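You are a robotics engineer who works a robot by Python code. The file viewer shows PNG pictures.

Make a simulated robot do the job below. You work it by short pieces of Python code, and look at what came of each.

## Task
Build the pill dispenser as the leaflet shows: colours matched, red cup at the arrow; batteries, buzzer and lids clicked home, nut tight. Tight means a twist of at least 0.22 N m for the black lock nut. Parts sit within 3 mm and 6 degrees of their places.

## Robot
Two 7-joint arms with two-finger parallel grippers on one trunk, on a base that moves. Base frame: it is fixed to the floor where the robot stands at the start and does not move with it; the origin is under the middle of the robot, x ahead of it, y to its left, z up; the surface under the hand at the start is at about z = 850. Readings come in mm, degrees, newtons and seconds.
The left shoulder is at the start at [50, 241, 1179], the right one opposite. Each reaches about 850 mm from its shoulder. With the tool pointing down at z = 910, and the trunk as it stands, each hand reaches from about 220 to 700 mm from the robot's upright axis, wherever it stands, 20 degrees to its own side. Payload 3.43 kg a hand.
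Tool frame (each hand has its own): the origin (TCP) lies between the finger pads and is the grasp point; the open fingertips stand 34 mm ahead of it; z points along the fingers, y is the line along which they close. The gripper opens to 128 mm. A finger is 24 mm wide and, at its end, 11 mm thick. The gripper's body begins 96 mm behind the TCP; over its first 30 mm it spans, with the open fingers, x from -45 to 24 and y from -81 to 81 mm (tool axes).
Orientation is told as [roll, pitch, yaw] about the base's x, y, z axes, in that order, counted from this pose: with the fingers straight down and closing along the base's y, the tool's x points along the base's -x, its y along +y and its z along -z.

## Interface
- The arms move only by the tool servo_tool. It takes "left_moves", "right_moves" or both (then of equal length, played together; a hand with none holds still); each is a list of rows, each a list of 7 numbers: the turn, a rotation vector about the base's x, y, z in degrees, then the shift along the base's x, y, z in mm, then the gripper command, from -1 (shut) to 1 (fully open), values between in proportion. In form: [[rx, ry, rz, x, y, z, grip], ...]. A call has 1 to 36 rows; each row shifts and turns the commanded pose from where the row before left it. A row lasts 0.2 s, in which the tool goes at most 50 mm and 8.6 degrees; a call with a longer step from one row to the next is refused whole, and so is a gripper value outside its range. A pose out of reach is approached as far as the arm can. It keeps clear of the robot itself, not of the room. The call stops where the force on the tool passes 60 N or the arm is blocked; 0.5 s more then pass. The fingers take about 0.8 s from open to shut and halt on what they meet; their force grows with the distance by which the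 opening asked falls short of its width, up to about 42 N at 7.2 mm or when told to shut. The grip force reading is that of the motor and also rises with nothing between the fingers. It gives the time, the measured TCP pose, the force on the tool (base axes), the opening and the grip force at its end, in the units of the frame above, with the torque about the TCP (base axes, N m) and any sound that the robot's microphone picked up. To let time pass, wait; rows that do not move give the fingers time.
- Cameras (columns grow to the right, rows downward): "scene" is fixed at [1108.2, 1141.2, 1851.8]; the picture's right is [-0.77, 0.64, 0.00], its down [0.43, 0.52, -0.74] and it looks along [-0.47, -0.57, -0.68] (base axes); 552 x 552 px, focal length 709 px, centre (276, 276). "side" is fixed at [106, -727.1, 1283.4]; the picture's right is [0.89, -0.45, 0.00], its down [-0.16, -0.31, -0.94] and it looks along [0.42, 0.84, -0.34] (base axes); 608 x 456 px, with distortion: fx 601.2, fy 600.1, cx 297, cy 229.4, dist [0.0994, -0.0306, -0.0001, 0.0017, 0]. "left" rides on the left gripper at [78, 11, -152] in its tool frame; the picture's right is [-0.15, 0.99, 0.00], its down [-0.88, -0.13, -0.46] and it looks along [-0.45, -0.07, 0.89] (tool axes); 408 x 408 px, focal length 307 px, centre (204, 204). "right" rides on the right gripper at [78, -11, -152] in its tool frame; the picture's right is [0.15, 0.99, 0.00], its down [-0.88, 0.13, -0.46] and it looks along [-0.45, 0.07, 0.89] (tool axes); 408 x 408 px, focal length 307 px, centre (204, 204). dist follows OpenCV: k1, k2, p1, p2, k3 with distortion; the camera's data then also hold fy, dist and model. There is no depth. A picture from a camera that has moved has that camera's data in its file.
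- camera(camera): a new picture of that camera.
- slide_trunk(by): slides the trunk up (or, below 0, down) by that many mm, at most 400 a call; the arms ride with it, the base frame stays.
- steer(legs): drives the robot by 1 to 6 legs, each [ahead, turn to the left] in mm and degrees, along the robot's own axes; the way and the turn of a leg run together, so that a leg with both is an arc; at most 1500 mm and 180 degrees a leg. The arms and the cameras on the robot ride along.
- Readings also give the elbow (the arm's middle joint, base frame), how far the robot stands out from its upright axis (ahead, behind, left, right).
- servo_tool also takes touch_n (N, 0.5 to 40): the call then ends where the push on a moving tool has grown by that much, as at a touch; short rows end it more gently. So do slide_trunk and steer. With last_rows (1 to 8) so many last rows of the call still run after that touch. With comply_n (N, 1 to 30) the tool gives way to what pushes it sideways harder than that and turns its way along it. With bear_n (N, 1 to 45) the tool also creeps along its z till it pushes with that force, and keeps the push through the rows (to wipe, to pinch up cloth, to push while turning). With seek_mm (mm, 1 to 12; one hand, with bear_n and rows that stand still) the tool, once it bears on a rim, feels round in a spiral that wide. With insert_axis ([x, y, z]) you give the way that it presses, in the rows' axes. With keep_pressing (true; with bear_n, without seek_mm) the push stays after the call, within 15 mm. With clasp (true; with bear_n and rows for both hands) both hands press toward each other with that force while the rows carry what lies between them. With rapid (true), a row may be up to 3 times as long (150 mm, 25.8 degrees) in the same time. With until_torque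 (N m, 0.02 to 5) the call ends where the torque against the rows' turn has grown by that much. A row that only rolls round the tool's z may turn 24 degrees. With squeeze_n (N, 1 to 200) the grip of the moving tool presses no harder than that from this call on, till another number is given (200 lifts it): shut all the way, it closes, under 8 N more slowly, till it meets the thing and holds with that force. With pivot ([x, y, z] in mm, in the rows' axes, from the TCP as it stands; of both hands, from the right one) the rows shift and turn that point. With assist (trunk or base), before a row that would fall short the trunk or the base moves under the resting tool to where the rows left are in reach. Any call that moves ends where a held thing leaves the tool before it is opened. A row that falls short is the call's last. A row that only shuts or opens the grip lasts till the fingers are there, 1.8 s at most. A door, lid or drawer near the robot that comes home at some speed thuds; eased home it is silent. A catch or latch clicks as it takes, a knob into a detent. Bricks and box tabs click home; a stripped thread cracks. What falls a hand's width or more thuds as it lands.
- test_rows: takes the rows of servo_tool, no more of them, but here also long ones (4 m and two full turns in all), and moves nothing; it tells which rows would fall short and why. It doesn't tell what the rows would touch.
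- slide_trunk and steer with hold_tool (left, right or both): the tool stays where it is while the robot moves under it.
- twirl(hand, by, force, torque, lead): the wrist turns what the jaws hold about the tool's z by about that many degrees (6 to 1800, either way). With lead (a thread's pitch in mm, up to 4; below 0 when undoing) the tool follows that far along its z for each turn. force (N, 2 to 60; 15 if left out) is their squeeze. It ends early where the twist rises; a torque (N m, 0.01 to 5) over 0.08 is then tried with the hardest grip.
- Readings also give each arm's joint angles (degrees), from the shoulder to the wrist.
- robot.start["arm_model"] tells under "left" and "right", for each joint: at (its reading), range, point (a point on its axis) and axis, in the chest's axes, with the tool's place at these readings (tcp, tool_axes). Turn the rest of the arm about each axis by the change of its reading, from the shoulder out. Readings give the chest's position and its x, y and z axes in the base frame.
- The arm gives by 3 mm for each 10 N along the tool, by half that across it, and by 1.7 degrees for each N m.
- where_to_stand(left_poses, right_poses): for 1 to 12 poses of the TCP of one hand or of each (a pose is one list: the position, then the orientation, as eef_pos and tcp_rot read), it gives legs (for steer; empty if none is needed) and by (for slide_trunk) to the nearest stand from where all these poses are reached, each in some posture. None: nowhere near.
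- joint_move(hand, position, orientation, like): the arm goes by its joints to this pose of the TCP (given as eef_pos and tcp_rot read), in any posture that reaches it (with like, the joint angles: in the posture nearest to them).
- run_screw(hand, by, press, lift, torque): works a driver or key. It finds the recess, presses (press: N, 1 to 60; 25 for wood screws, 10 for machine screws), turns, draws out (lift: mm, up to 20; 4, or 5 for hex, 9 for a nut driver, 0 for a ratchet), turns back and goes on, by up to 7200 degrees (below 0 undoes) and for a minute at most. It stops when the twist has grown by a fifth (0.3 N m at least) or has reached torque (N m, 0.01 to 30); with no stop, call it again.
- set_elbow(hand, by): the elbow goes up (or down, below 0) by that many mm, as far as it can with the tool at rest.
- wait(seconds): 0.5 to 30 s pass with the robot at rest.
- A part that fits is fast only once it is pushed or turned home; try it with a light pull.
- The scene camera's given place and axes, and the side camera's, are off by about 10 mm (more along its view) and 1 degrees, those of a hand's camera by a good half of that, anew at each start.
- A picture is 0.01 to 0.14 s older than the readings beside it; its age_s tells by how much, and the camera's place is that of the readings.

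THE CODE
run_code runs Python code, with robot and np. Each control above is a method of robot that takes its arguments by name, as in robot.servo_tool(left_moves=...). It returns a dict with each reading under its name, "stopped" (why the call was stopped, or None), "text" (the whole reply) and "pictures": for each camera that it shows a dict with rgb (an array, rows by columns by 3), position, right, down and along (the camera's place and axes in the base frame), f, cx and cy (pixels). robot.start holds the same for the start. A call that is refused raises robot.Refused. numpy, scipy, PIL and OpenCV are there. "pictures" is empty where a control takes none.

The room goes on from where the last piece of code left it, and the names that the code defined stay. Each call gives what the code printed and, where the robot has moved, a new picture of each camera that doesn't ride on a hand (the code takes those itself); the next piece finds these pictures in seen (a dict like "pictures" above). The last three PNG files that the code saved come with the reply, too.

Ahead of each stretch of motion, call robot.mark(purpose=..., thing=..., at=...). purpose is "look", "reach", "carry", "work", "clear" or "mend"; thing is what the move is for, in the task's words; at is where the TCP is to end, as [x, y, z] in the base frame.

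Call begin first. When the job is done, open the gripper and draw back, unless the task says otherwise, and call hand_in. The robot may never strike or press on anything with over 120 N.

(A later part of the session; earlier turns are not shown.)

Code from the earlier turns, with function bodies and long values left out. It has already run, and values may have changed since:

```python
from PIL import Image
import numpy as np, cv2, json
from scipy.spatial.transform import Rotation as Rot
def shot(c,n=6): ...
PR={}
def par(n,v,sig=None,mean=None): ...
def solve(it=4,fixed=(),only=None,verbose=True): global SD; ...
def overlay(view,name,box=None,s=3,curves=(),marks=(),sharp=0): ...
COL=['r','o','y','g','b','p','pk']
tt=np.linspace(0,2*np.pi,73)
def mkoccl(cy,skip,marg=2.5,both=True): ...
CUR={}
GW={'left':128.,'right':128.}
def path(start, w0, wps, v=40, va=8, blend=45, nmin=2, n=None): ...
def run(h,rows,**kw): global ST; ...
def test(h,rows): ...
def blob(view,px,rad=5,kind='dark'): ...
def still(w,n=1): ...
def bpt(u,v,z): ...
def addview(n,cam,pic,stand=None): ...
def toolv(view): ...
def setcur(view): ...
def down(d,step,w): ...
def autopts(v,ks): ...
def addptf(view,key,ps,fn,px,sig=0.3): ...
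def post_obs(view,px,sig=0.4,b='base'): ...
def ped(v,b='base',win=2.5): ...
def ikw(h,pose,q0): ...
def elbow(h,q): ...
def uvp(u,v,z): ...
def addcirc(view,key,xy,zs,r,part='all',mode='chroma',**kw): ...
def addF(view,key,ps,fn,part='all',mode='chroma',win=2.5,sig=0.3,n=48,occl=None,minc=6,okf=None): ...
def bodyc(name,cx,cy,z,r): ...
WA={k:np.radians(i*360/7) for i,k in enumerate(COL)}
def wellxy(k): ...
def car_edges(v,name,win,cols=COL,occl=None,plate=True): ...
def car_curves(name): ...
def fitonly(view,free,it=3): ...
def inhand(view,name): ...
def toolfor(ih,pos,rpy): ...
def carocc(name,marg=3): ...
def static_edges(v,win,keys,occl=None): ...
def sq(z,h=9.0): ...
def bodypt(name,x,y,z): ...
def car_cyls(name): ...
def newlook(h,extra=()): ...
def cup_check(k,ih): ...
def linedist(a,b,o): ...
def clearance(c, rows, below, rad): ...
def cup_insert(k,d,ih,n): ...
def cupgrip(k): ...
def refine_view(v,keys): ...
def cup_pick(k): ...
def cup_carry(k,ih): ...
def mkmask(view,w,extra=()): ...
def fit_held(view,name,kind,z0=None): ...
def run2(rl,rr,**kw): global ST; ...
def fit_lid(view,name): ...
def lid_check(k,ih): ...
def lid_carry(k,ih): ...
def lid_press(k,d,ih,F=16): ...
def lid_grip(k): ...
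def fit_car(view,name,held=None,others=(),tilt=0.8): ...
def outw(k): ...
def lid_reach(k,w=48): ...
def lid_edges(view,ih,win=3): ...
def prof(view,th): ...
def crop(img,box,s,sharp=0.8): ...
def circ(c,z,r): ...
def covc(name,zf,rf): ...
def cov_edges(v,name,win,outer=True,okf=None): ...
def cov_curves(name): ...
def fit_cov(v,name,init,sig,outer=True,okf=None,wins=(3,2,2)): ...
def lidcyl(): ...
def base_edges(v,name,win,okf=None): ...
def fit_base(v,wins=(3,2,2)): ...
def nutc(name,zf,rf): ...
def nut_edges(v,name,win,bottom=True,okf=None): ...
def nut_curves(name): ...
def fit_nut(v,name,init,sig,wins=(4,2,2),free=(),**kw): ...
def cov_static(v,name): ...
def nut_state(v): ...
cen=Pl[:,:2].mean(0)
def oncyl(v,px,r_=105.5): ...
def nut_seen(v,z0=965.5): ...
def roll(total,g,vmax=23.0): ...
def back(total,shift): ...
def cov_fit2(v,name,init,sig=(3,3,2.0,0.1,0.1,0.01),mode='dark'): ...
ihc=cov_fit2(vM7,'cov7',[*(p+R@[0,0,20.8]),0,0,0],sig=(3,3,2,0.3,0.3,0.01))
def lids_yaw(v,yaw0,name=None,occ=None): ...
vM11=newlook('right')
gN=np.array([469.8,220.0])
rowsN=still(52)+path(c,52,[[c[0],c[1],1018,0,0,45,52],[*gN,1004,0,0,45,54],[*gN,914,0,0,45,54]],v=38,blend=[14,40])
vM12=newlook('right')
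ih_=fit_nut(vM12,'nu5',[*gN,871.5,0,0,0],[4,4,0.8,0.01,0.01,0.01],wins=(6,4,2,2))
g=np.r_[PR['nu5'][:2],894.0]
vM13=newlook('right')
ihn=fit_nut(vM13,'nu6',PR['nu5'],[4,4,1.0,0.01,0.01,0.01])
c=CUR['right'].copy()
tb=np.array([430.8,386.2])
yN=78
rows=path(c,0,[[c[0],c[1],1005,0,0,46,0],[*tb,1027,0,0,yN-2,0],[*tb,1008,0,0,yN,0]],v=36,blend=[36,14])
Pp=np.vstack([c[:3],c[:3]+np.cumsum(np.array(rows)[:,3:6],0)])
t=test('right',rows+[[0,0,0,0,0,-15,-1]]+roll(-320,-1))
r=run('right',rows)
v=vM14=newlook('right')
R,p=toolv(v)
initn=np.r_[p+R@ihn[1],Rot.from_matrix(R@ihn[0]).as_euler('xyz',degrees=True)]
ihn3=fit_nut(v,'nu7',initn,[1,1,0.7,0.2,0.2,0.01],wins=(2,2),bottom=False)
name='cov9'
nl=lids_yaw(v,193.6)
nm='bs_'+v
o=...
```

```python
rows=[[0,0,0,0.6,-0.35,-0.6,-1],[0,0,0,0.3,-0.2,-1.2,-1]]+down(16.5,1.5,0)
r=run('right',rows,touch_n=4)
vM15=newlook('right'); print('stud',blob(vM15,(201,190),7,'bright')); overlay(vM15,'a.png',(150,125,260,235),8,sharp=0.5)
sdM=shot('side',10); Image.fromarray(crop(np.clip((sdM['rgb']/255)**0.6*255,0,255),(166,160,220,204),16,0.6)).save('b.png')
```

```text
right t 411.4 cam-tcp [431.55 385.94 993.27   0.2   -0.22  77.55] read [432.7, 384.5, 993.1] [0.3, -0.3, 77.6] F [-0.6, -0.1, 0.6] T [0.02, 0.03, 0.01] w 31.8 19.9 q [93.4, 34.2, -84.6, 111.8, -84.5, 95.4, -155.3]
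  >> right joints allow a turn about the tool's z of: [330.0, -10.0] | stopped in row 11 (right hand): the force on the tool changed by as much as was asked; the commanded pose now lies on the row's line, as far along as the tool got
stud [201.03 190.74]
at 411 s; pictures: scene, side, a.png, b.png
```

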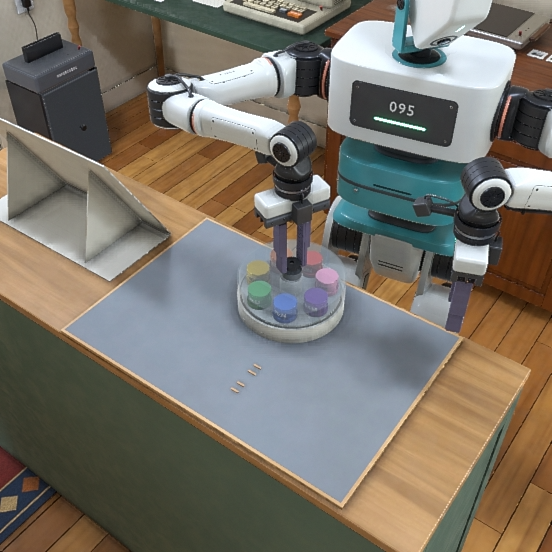

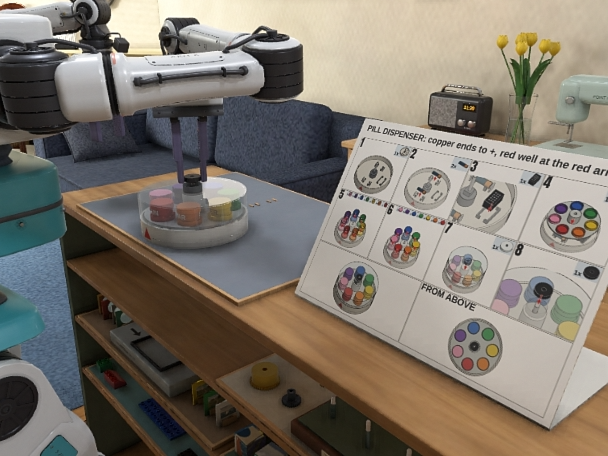

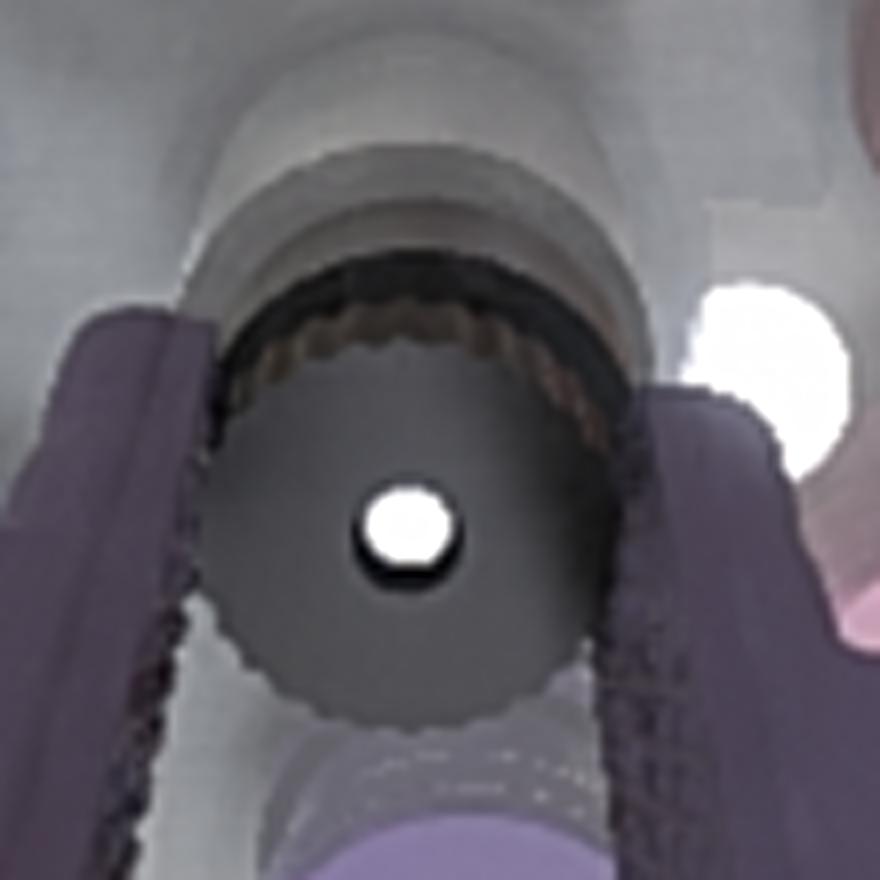

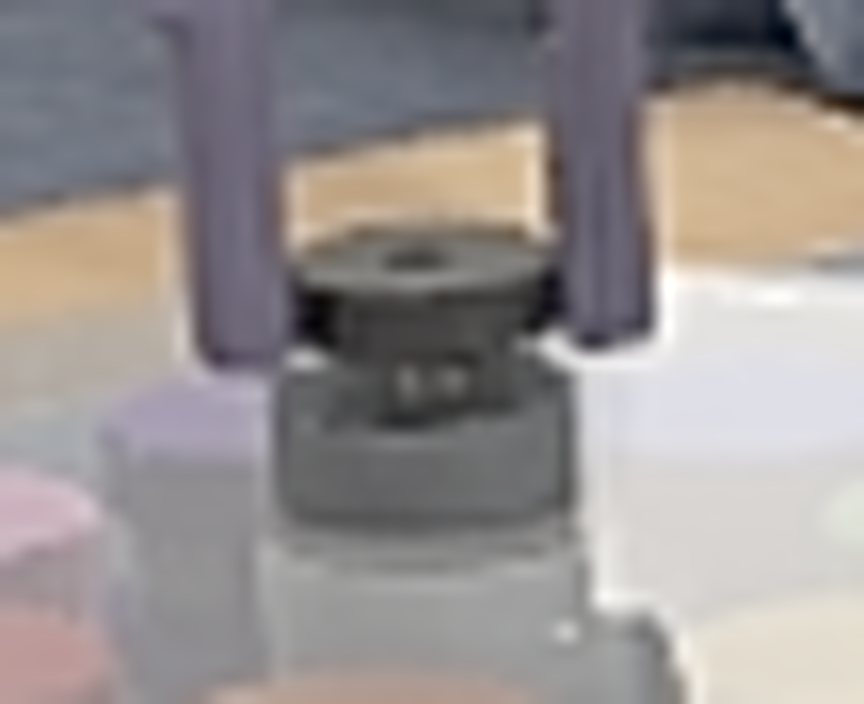

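```python
robot.mark(purpose='mend',thing='black lock nut',at=[431.2,385.6,989.5])
r=run('right',roll(-320,-1,vmax=16),bear_n=5,until_torque=0.15,squeeze_n=18); assert r['stopped'] is None
for i in range(2):
    F=np.array(r['right_wrist_force']); sh=np.clip(F[:2]*0.1,-0.5,0.5)
    r=run('right',back(320,[*sh,1.2 if i==0 else -1.1])+still(0)); assert r['stopped'] is None
    r=run('right',roll(-320,-1),until_torque=0.15)
    if r['stopped']: break
vM16=newlook('right'); print('stud',blob(vM16,(201,192),7,'bright')); overlay(vM16,'a.png',(150,125,260,235),8,sharp=0.5)
sdM=shot('side',10); Image.fromarray(crop(np.clip((sdM['rgb']/255)**0.6*255,0,255),(166,160,220,204),16,0.6)).save('b.png')
```

```text
right t 416.1 cam-tcp [430.49 385.24 992.82  -0.2   -0.32 117.94] read [431.2, 386.0, 991.0] [0.0, -0.3, 118.0] F [1.1, 1.8, 3.0] T [0.14, -0.15, -0.01] w 31.9 19.3 q [97.6, 34.4, -89.6, 111.9, -82.5, 91.6, 164.0]
  >> right joints allow a turn about the tool's z of: [10.0, -330.0]
right t 421.7 cam-tcp [430.61 384.32 990.68   0.14  -0.02  77.99] read [431.8, 384.2, 991.0] [0.2, -0.2, 78.0] F [-0.2, -0.6, 0.3] T [0.03, 0.02, 0.04] w 31.9 15.4 q [88.9, 33.9, -80.4, 112.2, -87.4, 98.4, -155.4]
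  >> right joints allow a turn about the tool's z of: [330.0, -10.0]
right t 425.5 cam-tcp [432.03 383.77 990.06  -0.36  -0.22 117.64] read [432.2, 384.6, 988.4] [-0.3, -0.5, 117.6] F [3.4, 0.9, 0.0] T [-0.04, -0.1, 0.02] w 31.7 16.2 q [96.4, 34.7, -89.1, 112.4, -83.5, 91.8, 164.6]
  >> right joints allow a turn about the tool's z of: [10.0, -330.0]
right t 431.0 cam-tcp [430.65 384.81 988.9   -0.21  -0.01  78.04] read [430.5, 386.0, 988.7] [0.0, -0.1, 78.2] F [0.1, 0.5, 0.0] T [0.04, -0.01, 0.0] w 32.7 16.0 q [88.8, 33.7, -80.7, 112.2, -87.8, 98.2, -155.2]
  >> right joints allow a turn about the tool's z of: [330.0, -10.0]
right t 435.3 cam-tcp [431.94 385.41 988.45  -0.06  -0.25 117.68] read [431.0, 385.6, 988.6] [0.0, -0.3, 117.6] F [0.6, -1.0, -0.3] T [0.02, -0.07, 0.01] w 32.5 15.4 q [97.2, 34.4, -89.5, 112.0, -82.8, 91.6, 164.3]
  >> right joints allow a turn about the tool's z of: [10.0, -330.0]
stud [200.92 193.77]
at 435 s; pictures: scene, side, a.png, b.png
```

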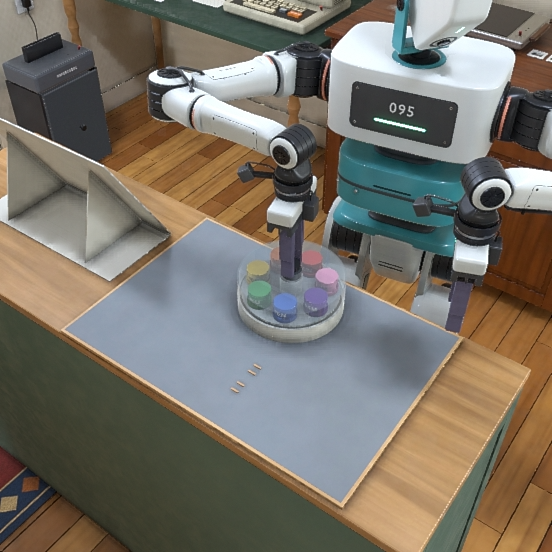

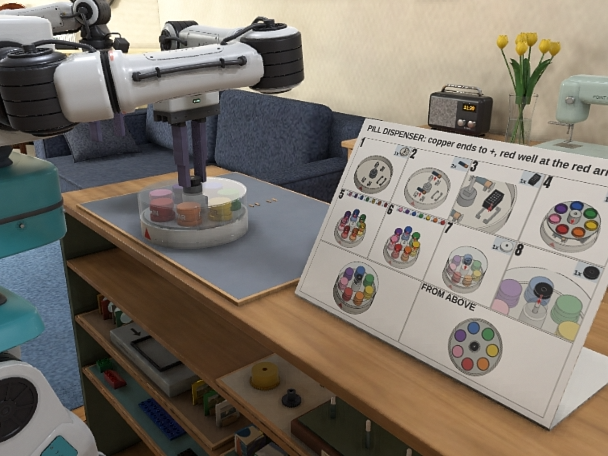

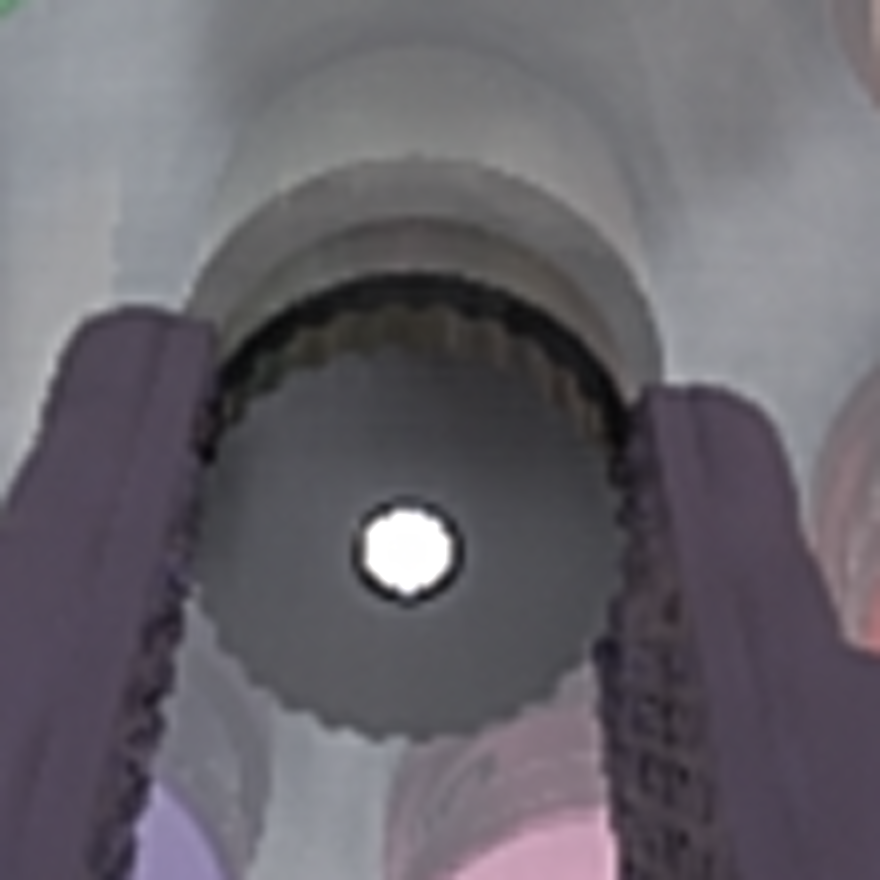

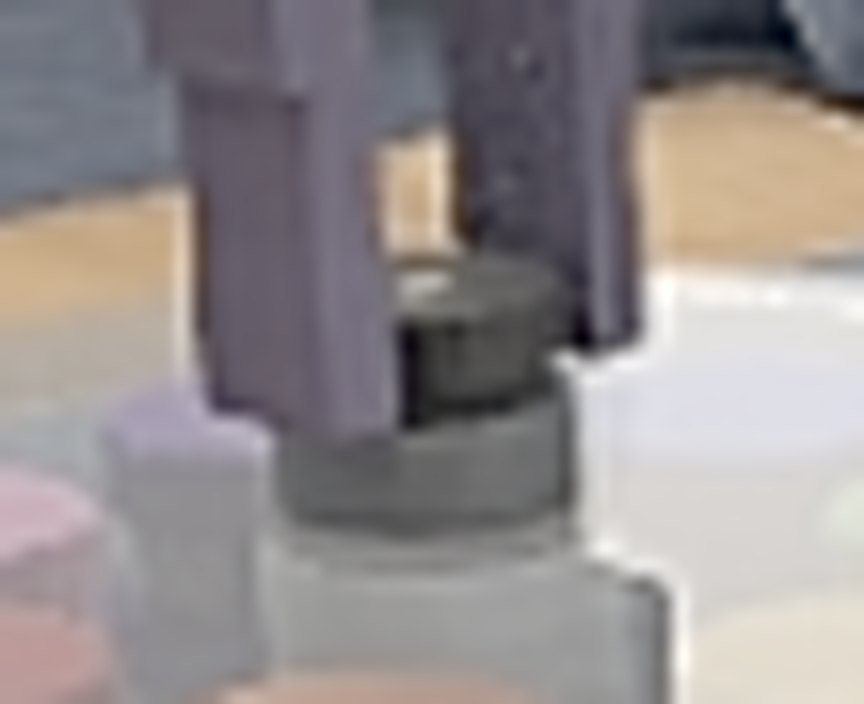

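```python
r=run('right',back(240,[0,-0.1,-0.3])+still(0),squeeze_n=20); assert r['stopped'] is None
y0=r['right_tcp_rot'][2]
r=run('right',[[0,0,-4,0,0,0,-1]]+[[0,0,-6.6,0,0,0,-1]]*35,until_torque=0.38)
print('turned',(y0-r['right_tcp_rot'][2])%360,r['stopped'],r['right_torque'])
vM17=newlook('right'); nl=lids_yaw(vM17,193.6); overlay(vM17,'a.png',None,3,sharp=0.4)
addview('sideM','side',shot('side',8)); print('arrow px',blob('sideM',(146,235),7,'red'))
```

```text
right t 440.3 cam-tcp [430.23 386.65 991.02   0.07  -0.35  -1.96] read [432.1, 386.2, 989.2] [0.1, -0.5, -2.0] F [0.1, 3.5, -0.9] T [-0.05, 0.02, -0.02] w 32.5 18.6 q [90.8, 33.8, -82.7, 112.4, -86.9, 96.9, -75.0]
  >> right joints allow a turn about the tool's z of: [250.0, -90.0]
right t 446.2 cam-tcp [ 429.95  383.35  989.61   -0.19   -0.16 -142.61] read [429.9, 385.1, 988.9] [-0.1, -0.1, -142.7] F [-1.3, 0.8, 0.6] T [0.05, 0.07, -0.26] w 31.9 19.5 q [94.5, 34.1, -85.7, 111.9, -83.7, 94.9, 65.0]
  >> right joints allow a turn about the tool's z of: [110.0, -230.0] | stopped in row 23 (right hand): the torque grew by the amount asked; the commanded pose is now the measured one
turned 140.7 stopped in row 23 (right hand): the torque grew by the amount asked; the commanded pose is now the measured one [0.05, 0.07, -0.26]
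ly_Rx87 [13, 16, 29, 42, 72, 43, 34] [430.99 384.01 929.44   0.15  -0.12 193.54] [0.06 0.06 0.14 0.12 0.13 0.05]
arrow px [147.2  234.72]
at 446 s; pictures: scene, side, a.png
```

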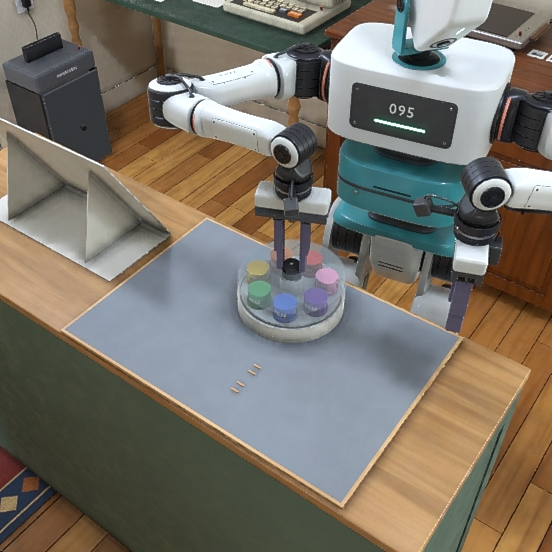

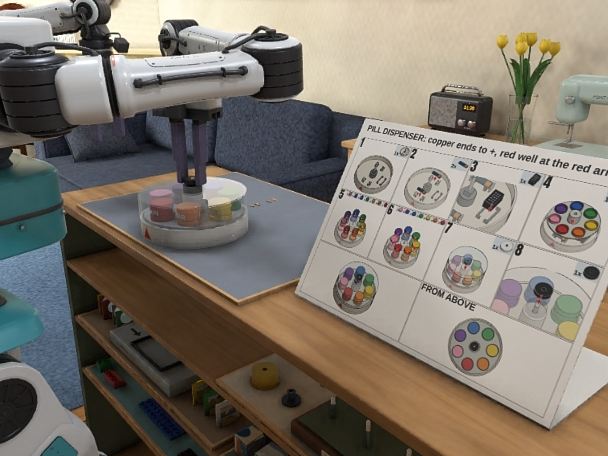

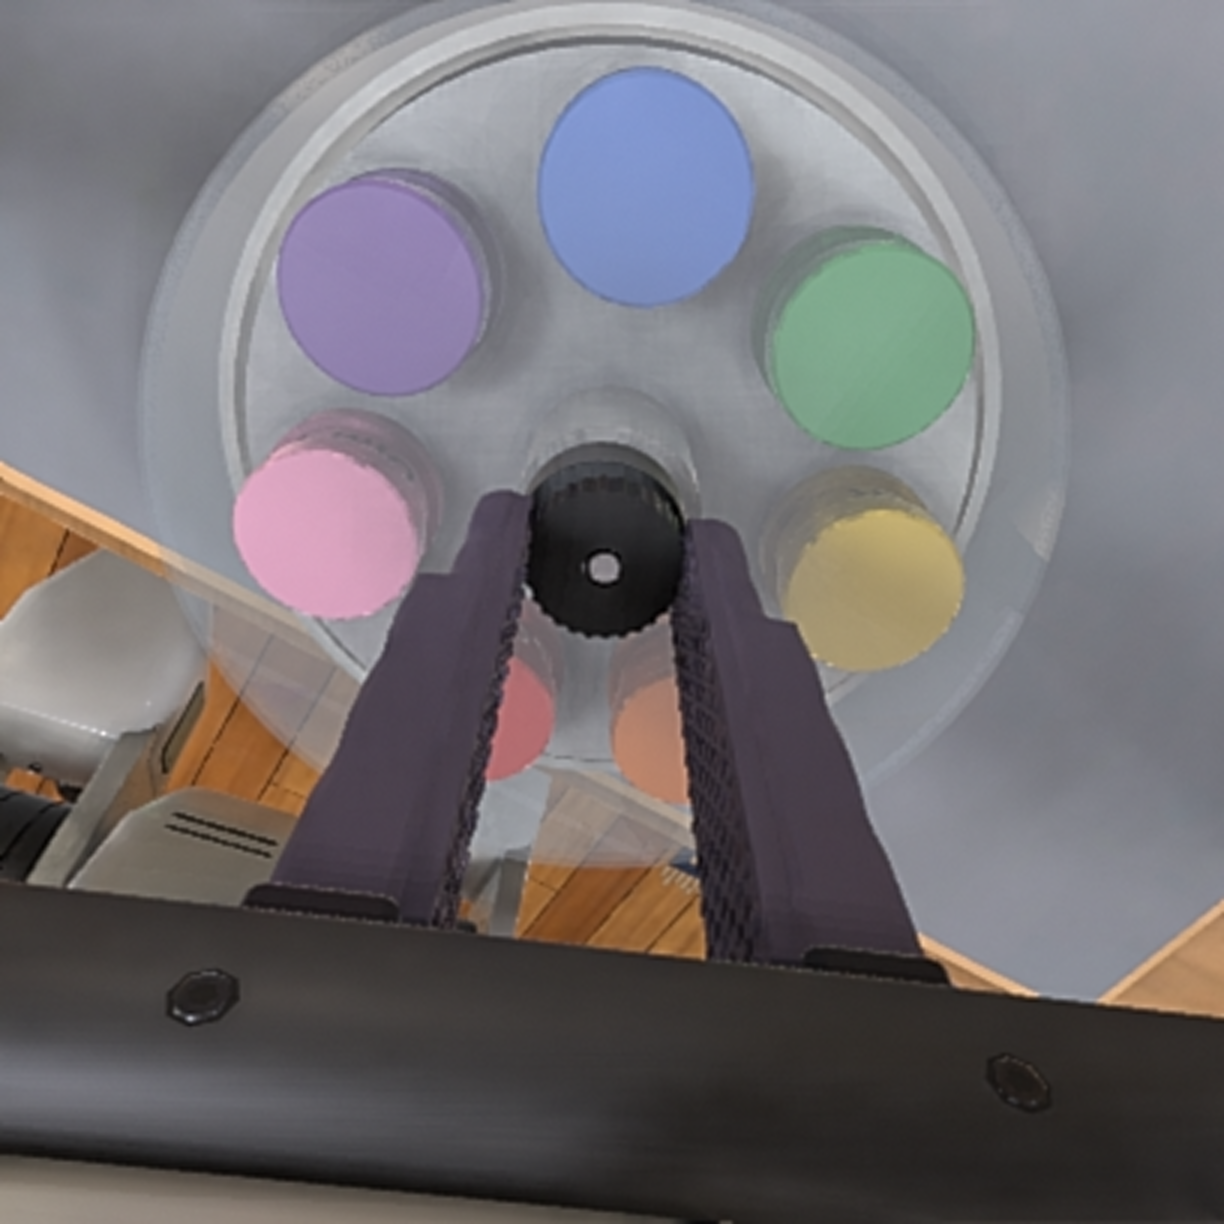

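```python
r=run('right',[[0,0,-0.5,0,0,0,-1]]*5+[[0,0,0,0,0,0,-1]]*2,until_torque=0.75)
print(r['right_torque'],r['right_tcp_rot'],r['stopped'])
```

```text
right t 448.9 cam-tcp [ 429.32  384.86  990.59   -0.2    -0.22 -143.62] read [429.7, 385.1, 988.9] [-0.1, -0.2, -143.7] F [0.5, -0.2, 2.4] T [-0.02, -0.03, 0.38] w 31.9 19.4 q [94.5, 34.1, -85.7, 111.9, -83.7, 94.9, 66.1]
  >> right joints allow a turn about the tool's z of: [100.0, -240.0]
[-0.02, -0.03, 0.38] [-0.1, -0.2, -143.7] None
at 449 s; pictures: scene, side
```

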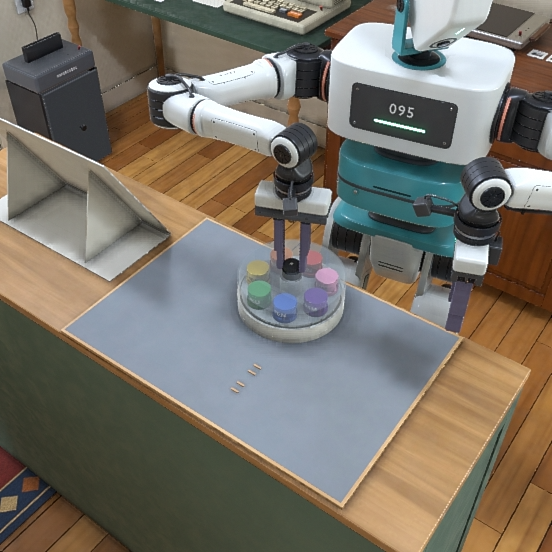

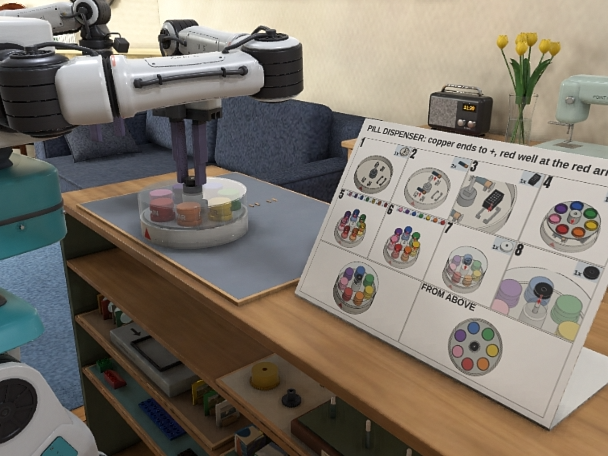

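```python
c=CUR['right'].copy(); pk=[440,190,1060]
robot.mark(purpose='clear',thing='black lock nut',at=[float(x) for x in pk])
rows=still(54)+path(c,54,[[c[0],c[1],1050,0,0,c[5],62],[*pk,0,0,c[5]+30,80]],v=36,blend=[30])
t=test('right',rows); assert 'every row' in t,t
r=run('right',rows,squeeze_n=200)
sdF=shot('side',20); scF=shot('scene',20); addview('sideG','side',sdF); addview('sceneG','scene',scF)
views=['sceneG',vM14,vM16,vM17]
for k in COL:
    a=np.radians(193.7)+WA[k]; par('gl_'+k,[*(cen+70*np.array([np.cos(a),np.sin(a)])),931.4,0,0,0],[3,3,3,0.01,0.01,0.01])
for win in (4,3,2,2):
    for k in COL:
        nm='gl_'+k
        for v in views: addF(v,nm+'t',[nm],bodyc(nm,0,0,0,22.4),'far',win=win,n=72,occl=mkoccl({'nut':(np.array([430.5,386.]),20,935,967)},[],1.5,False))
    solve(3,fixed={n for n in PR if not n.startswith(('gl_','v_'))},only=lambda k:isinstance(k[1],str) and k[1].startswith('gl_'),verbose=False)
Pg=np.array([PR['gl_'+k][:3] for k in COL]); cg=Pg[:,:2].mean(0); print('centre',cg)
for k,q in zip(COL,Pg):
    a=np.radians(193.7)+WA[k]; print(k,'off its place by %.1f mm'%np.linalg.norm(q[:2]-cg-70*np.array([np.cos(a),np.sin(a)])),'top z %.1f'%q[2])
print('yaw from the scene camera alone'); lids_yaw('sceneG',193.7); print('arrow px',blob('sideG',(146,235),7,'red'))
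Image.fromarray(crop(sdF['rgb'],(125,160,265,260),8,0.6)).save('b.png')
Image.fromarray(crop(scF['rgb'],(225,228,360,352),8,0.6)).save('c.png')
```

```text
right t 452.2 cam-tcp [ 439.55  190.82 1059.17    0.15   -0.08 -114.62] read [439.3, 190.7, 1058.4] [0.1, -0.2, -114.6] F [0.1, -0.6, 0.1] T [-0.02, 0.01, 0.0] w 79.4 0.1 q [97.2, 70.7, -71.9, 127.9, -72.3, 108.1, 19.2]
  >> right joints allow a turn about the tool's z of: [150.0, -190.0]
centre [430.86 385.21]
r off its place by 0.3 mm top z 931.7
o off its place by 0.8 mm top z 931.5
y off its place by 0.8 mm top z 931.6
g off its place by 0.6 mm top z 931.4
b off its place by 0.5 mm top z 931.3
p off its place by 0.4 mm top z 931.3
pk off its place by 0.5 mm top z 931.7
yaw from the scene camera alone
ly_sceneG [36, 35, 36, 36, 36, 36, 35] [429.69 384.09 930.09  -0.05   0.01 193.52] [1.02 1.11 1.34 0.15 0.15 0.15]
arrow px [147.2  234.73]
at 452 s; pictures: scene, side, b.png, c.png
```

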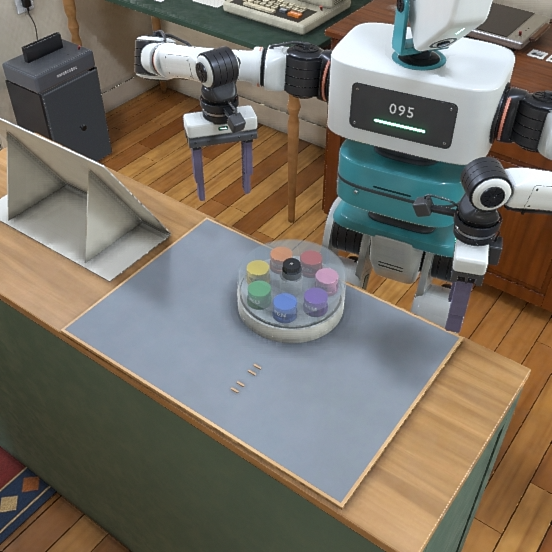

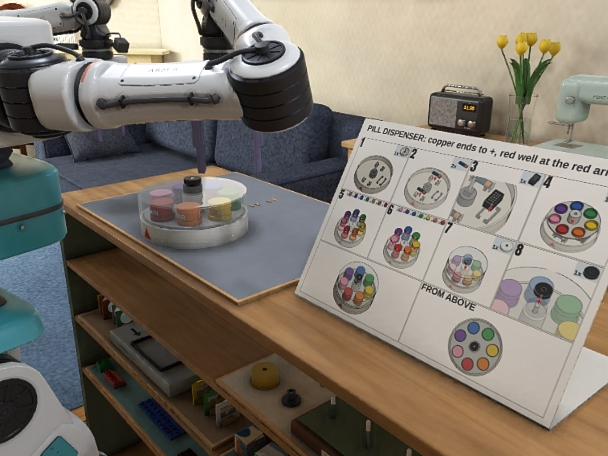

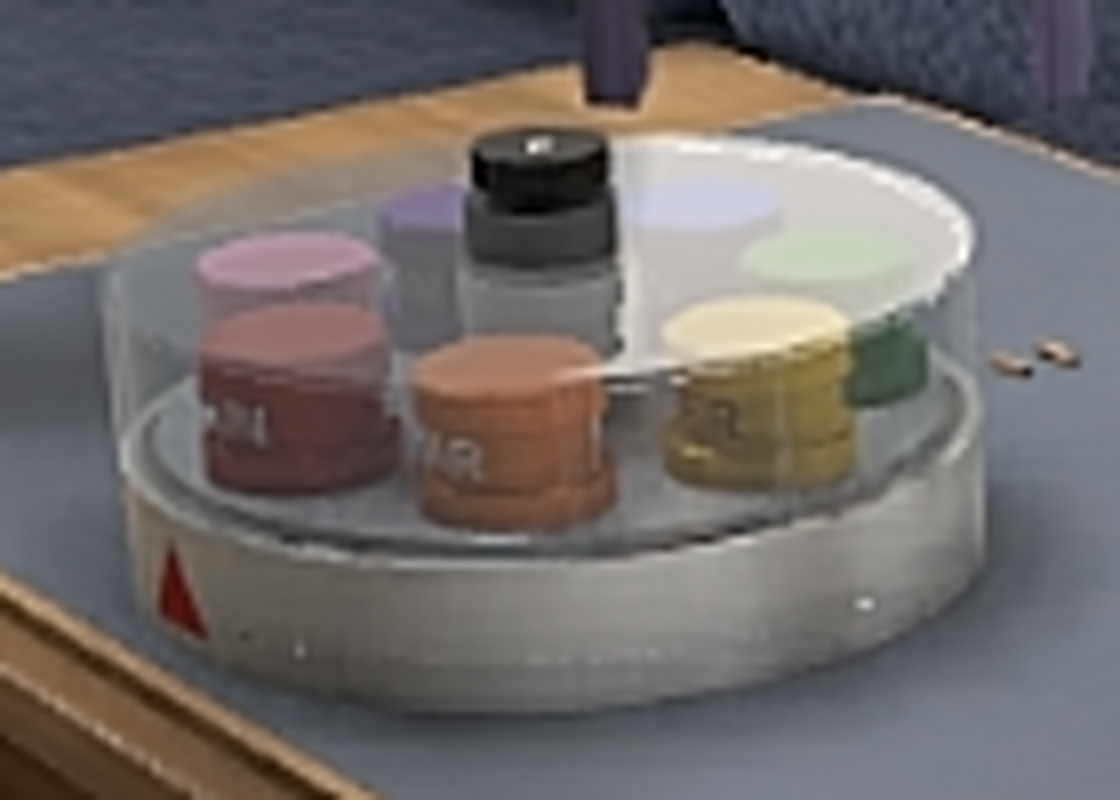

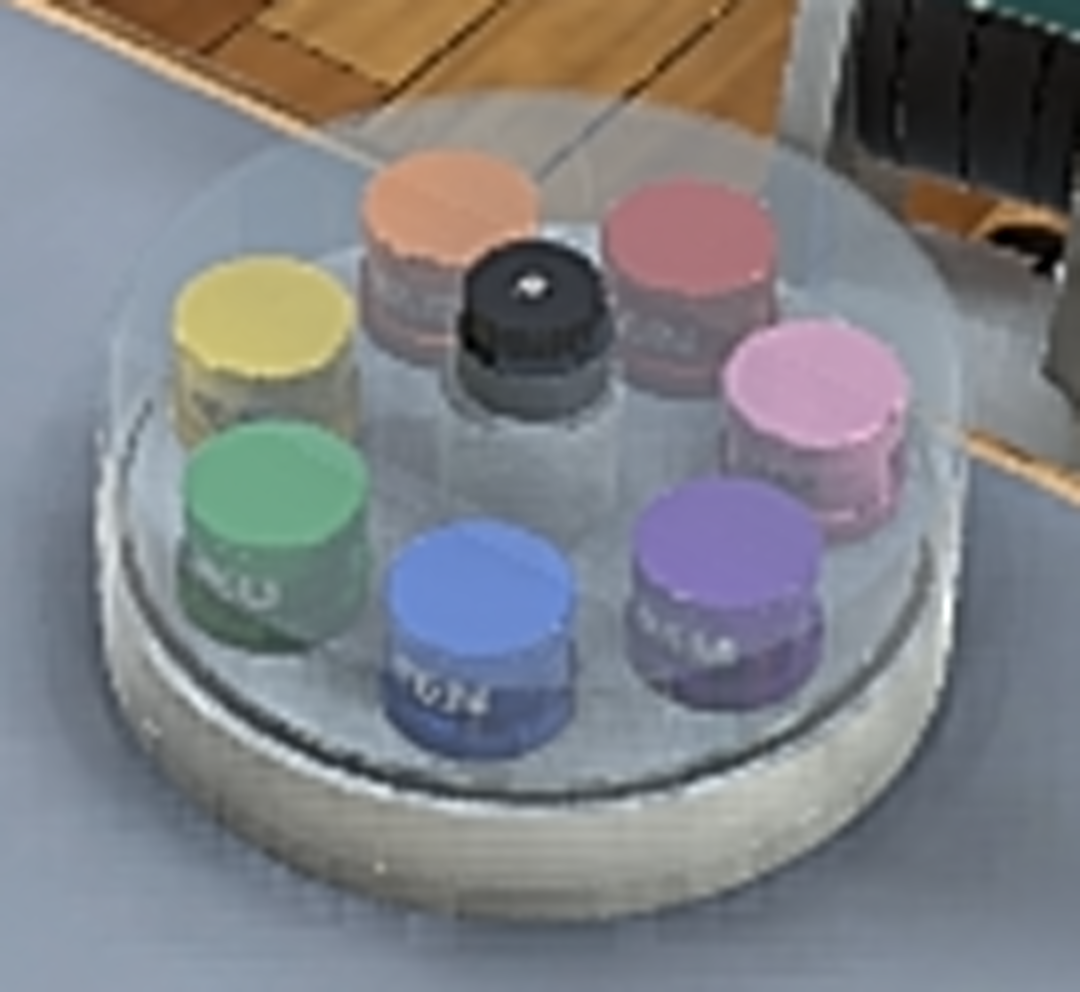

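Request:
hand_in()

```text
Handed in.
```

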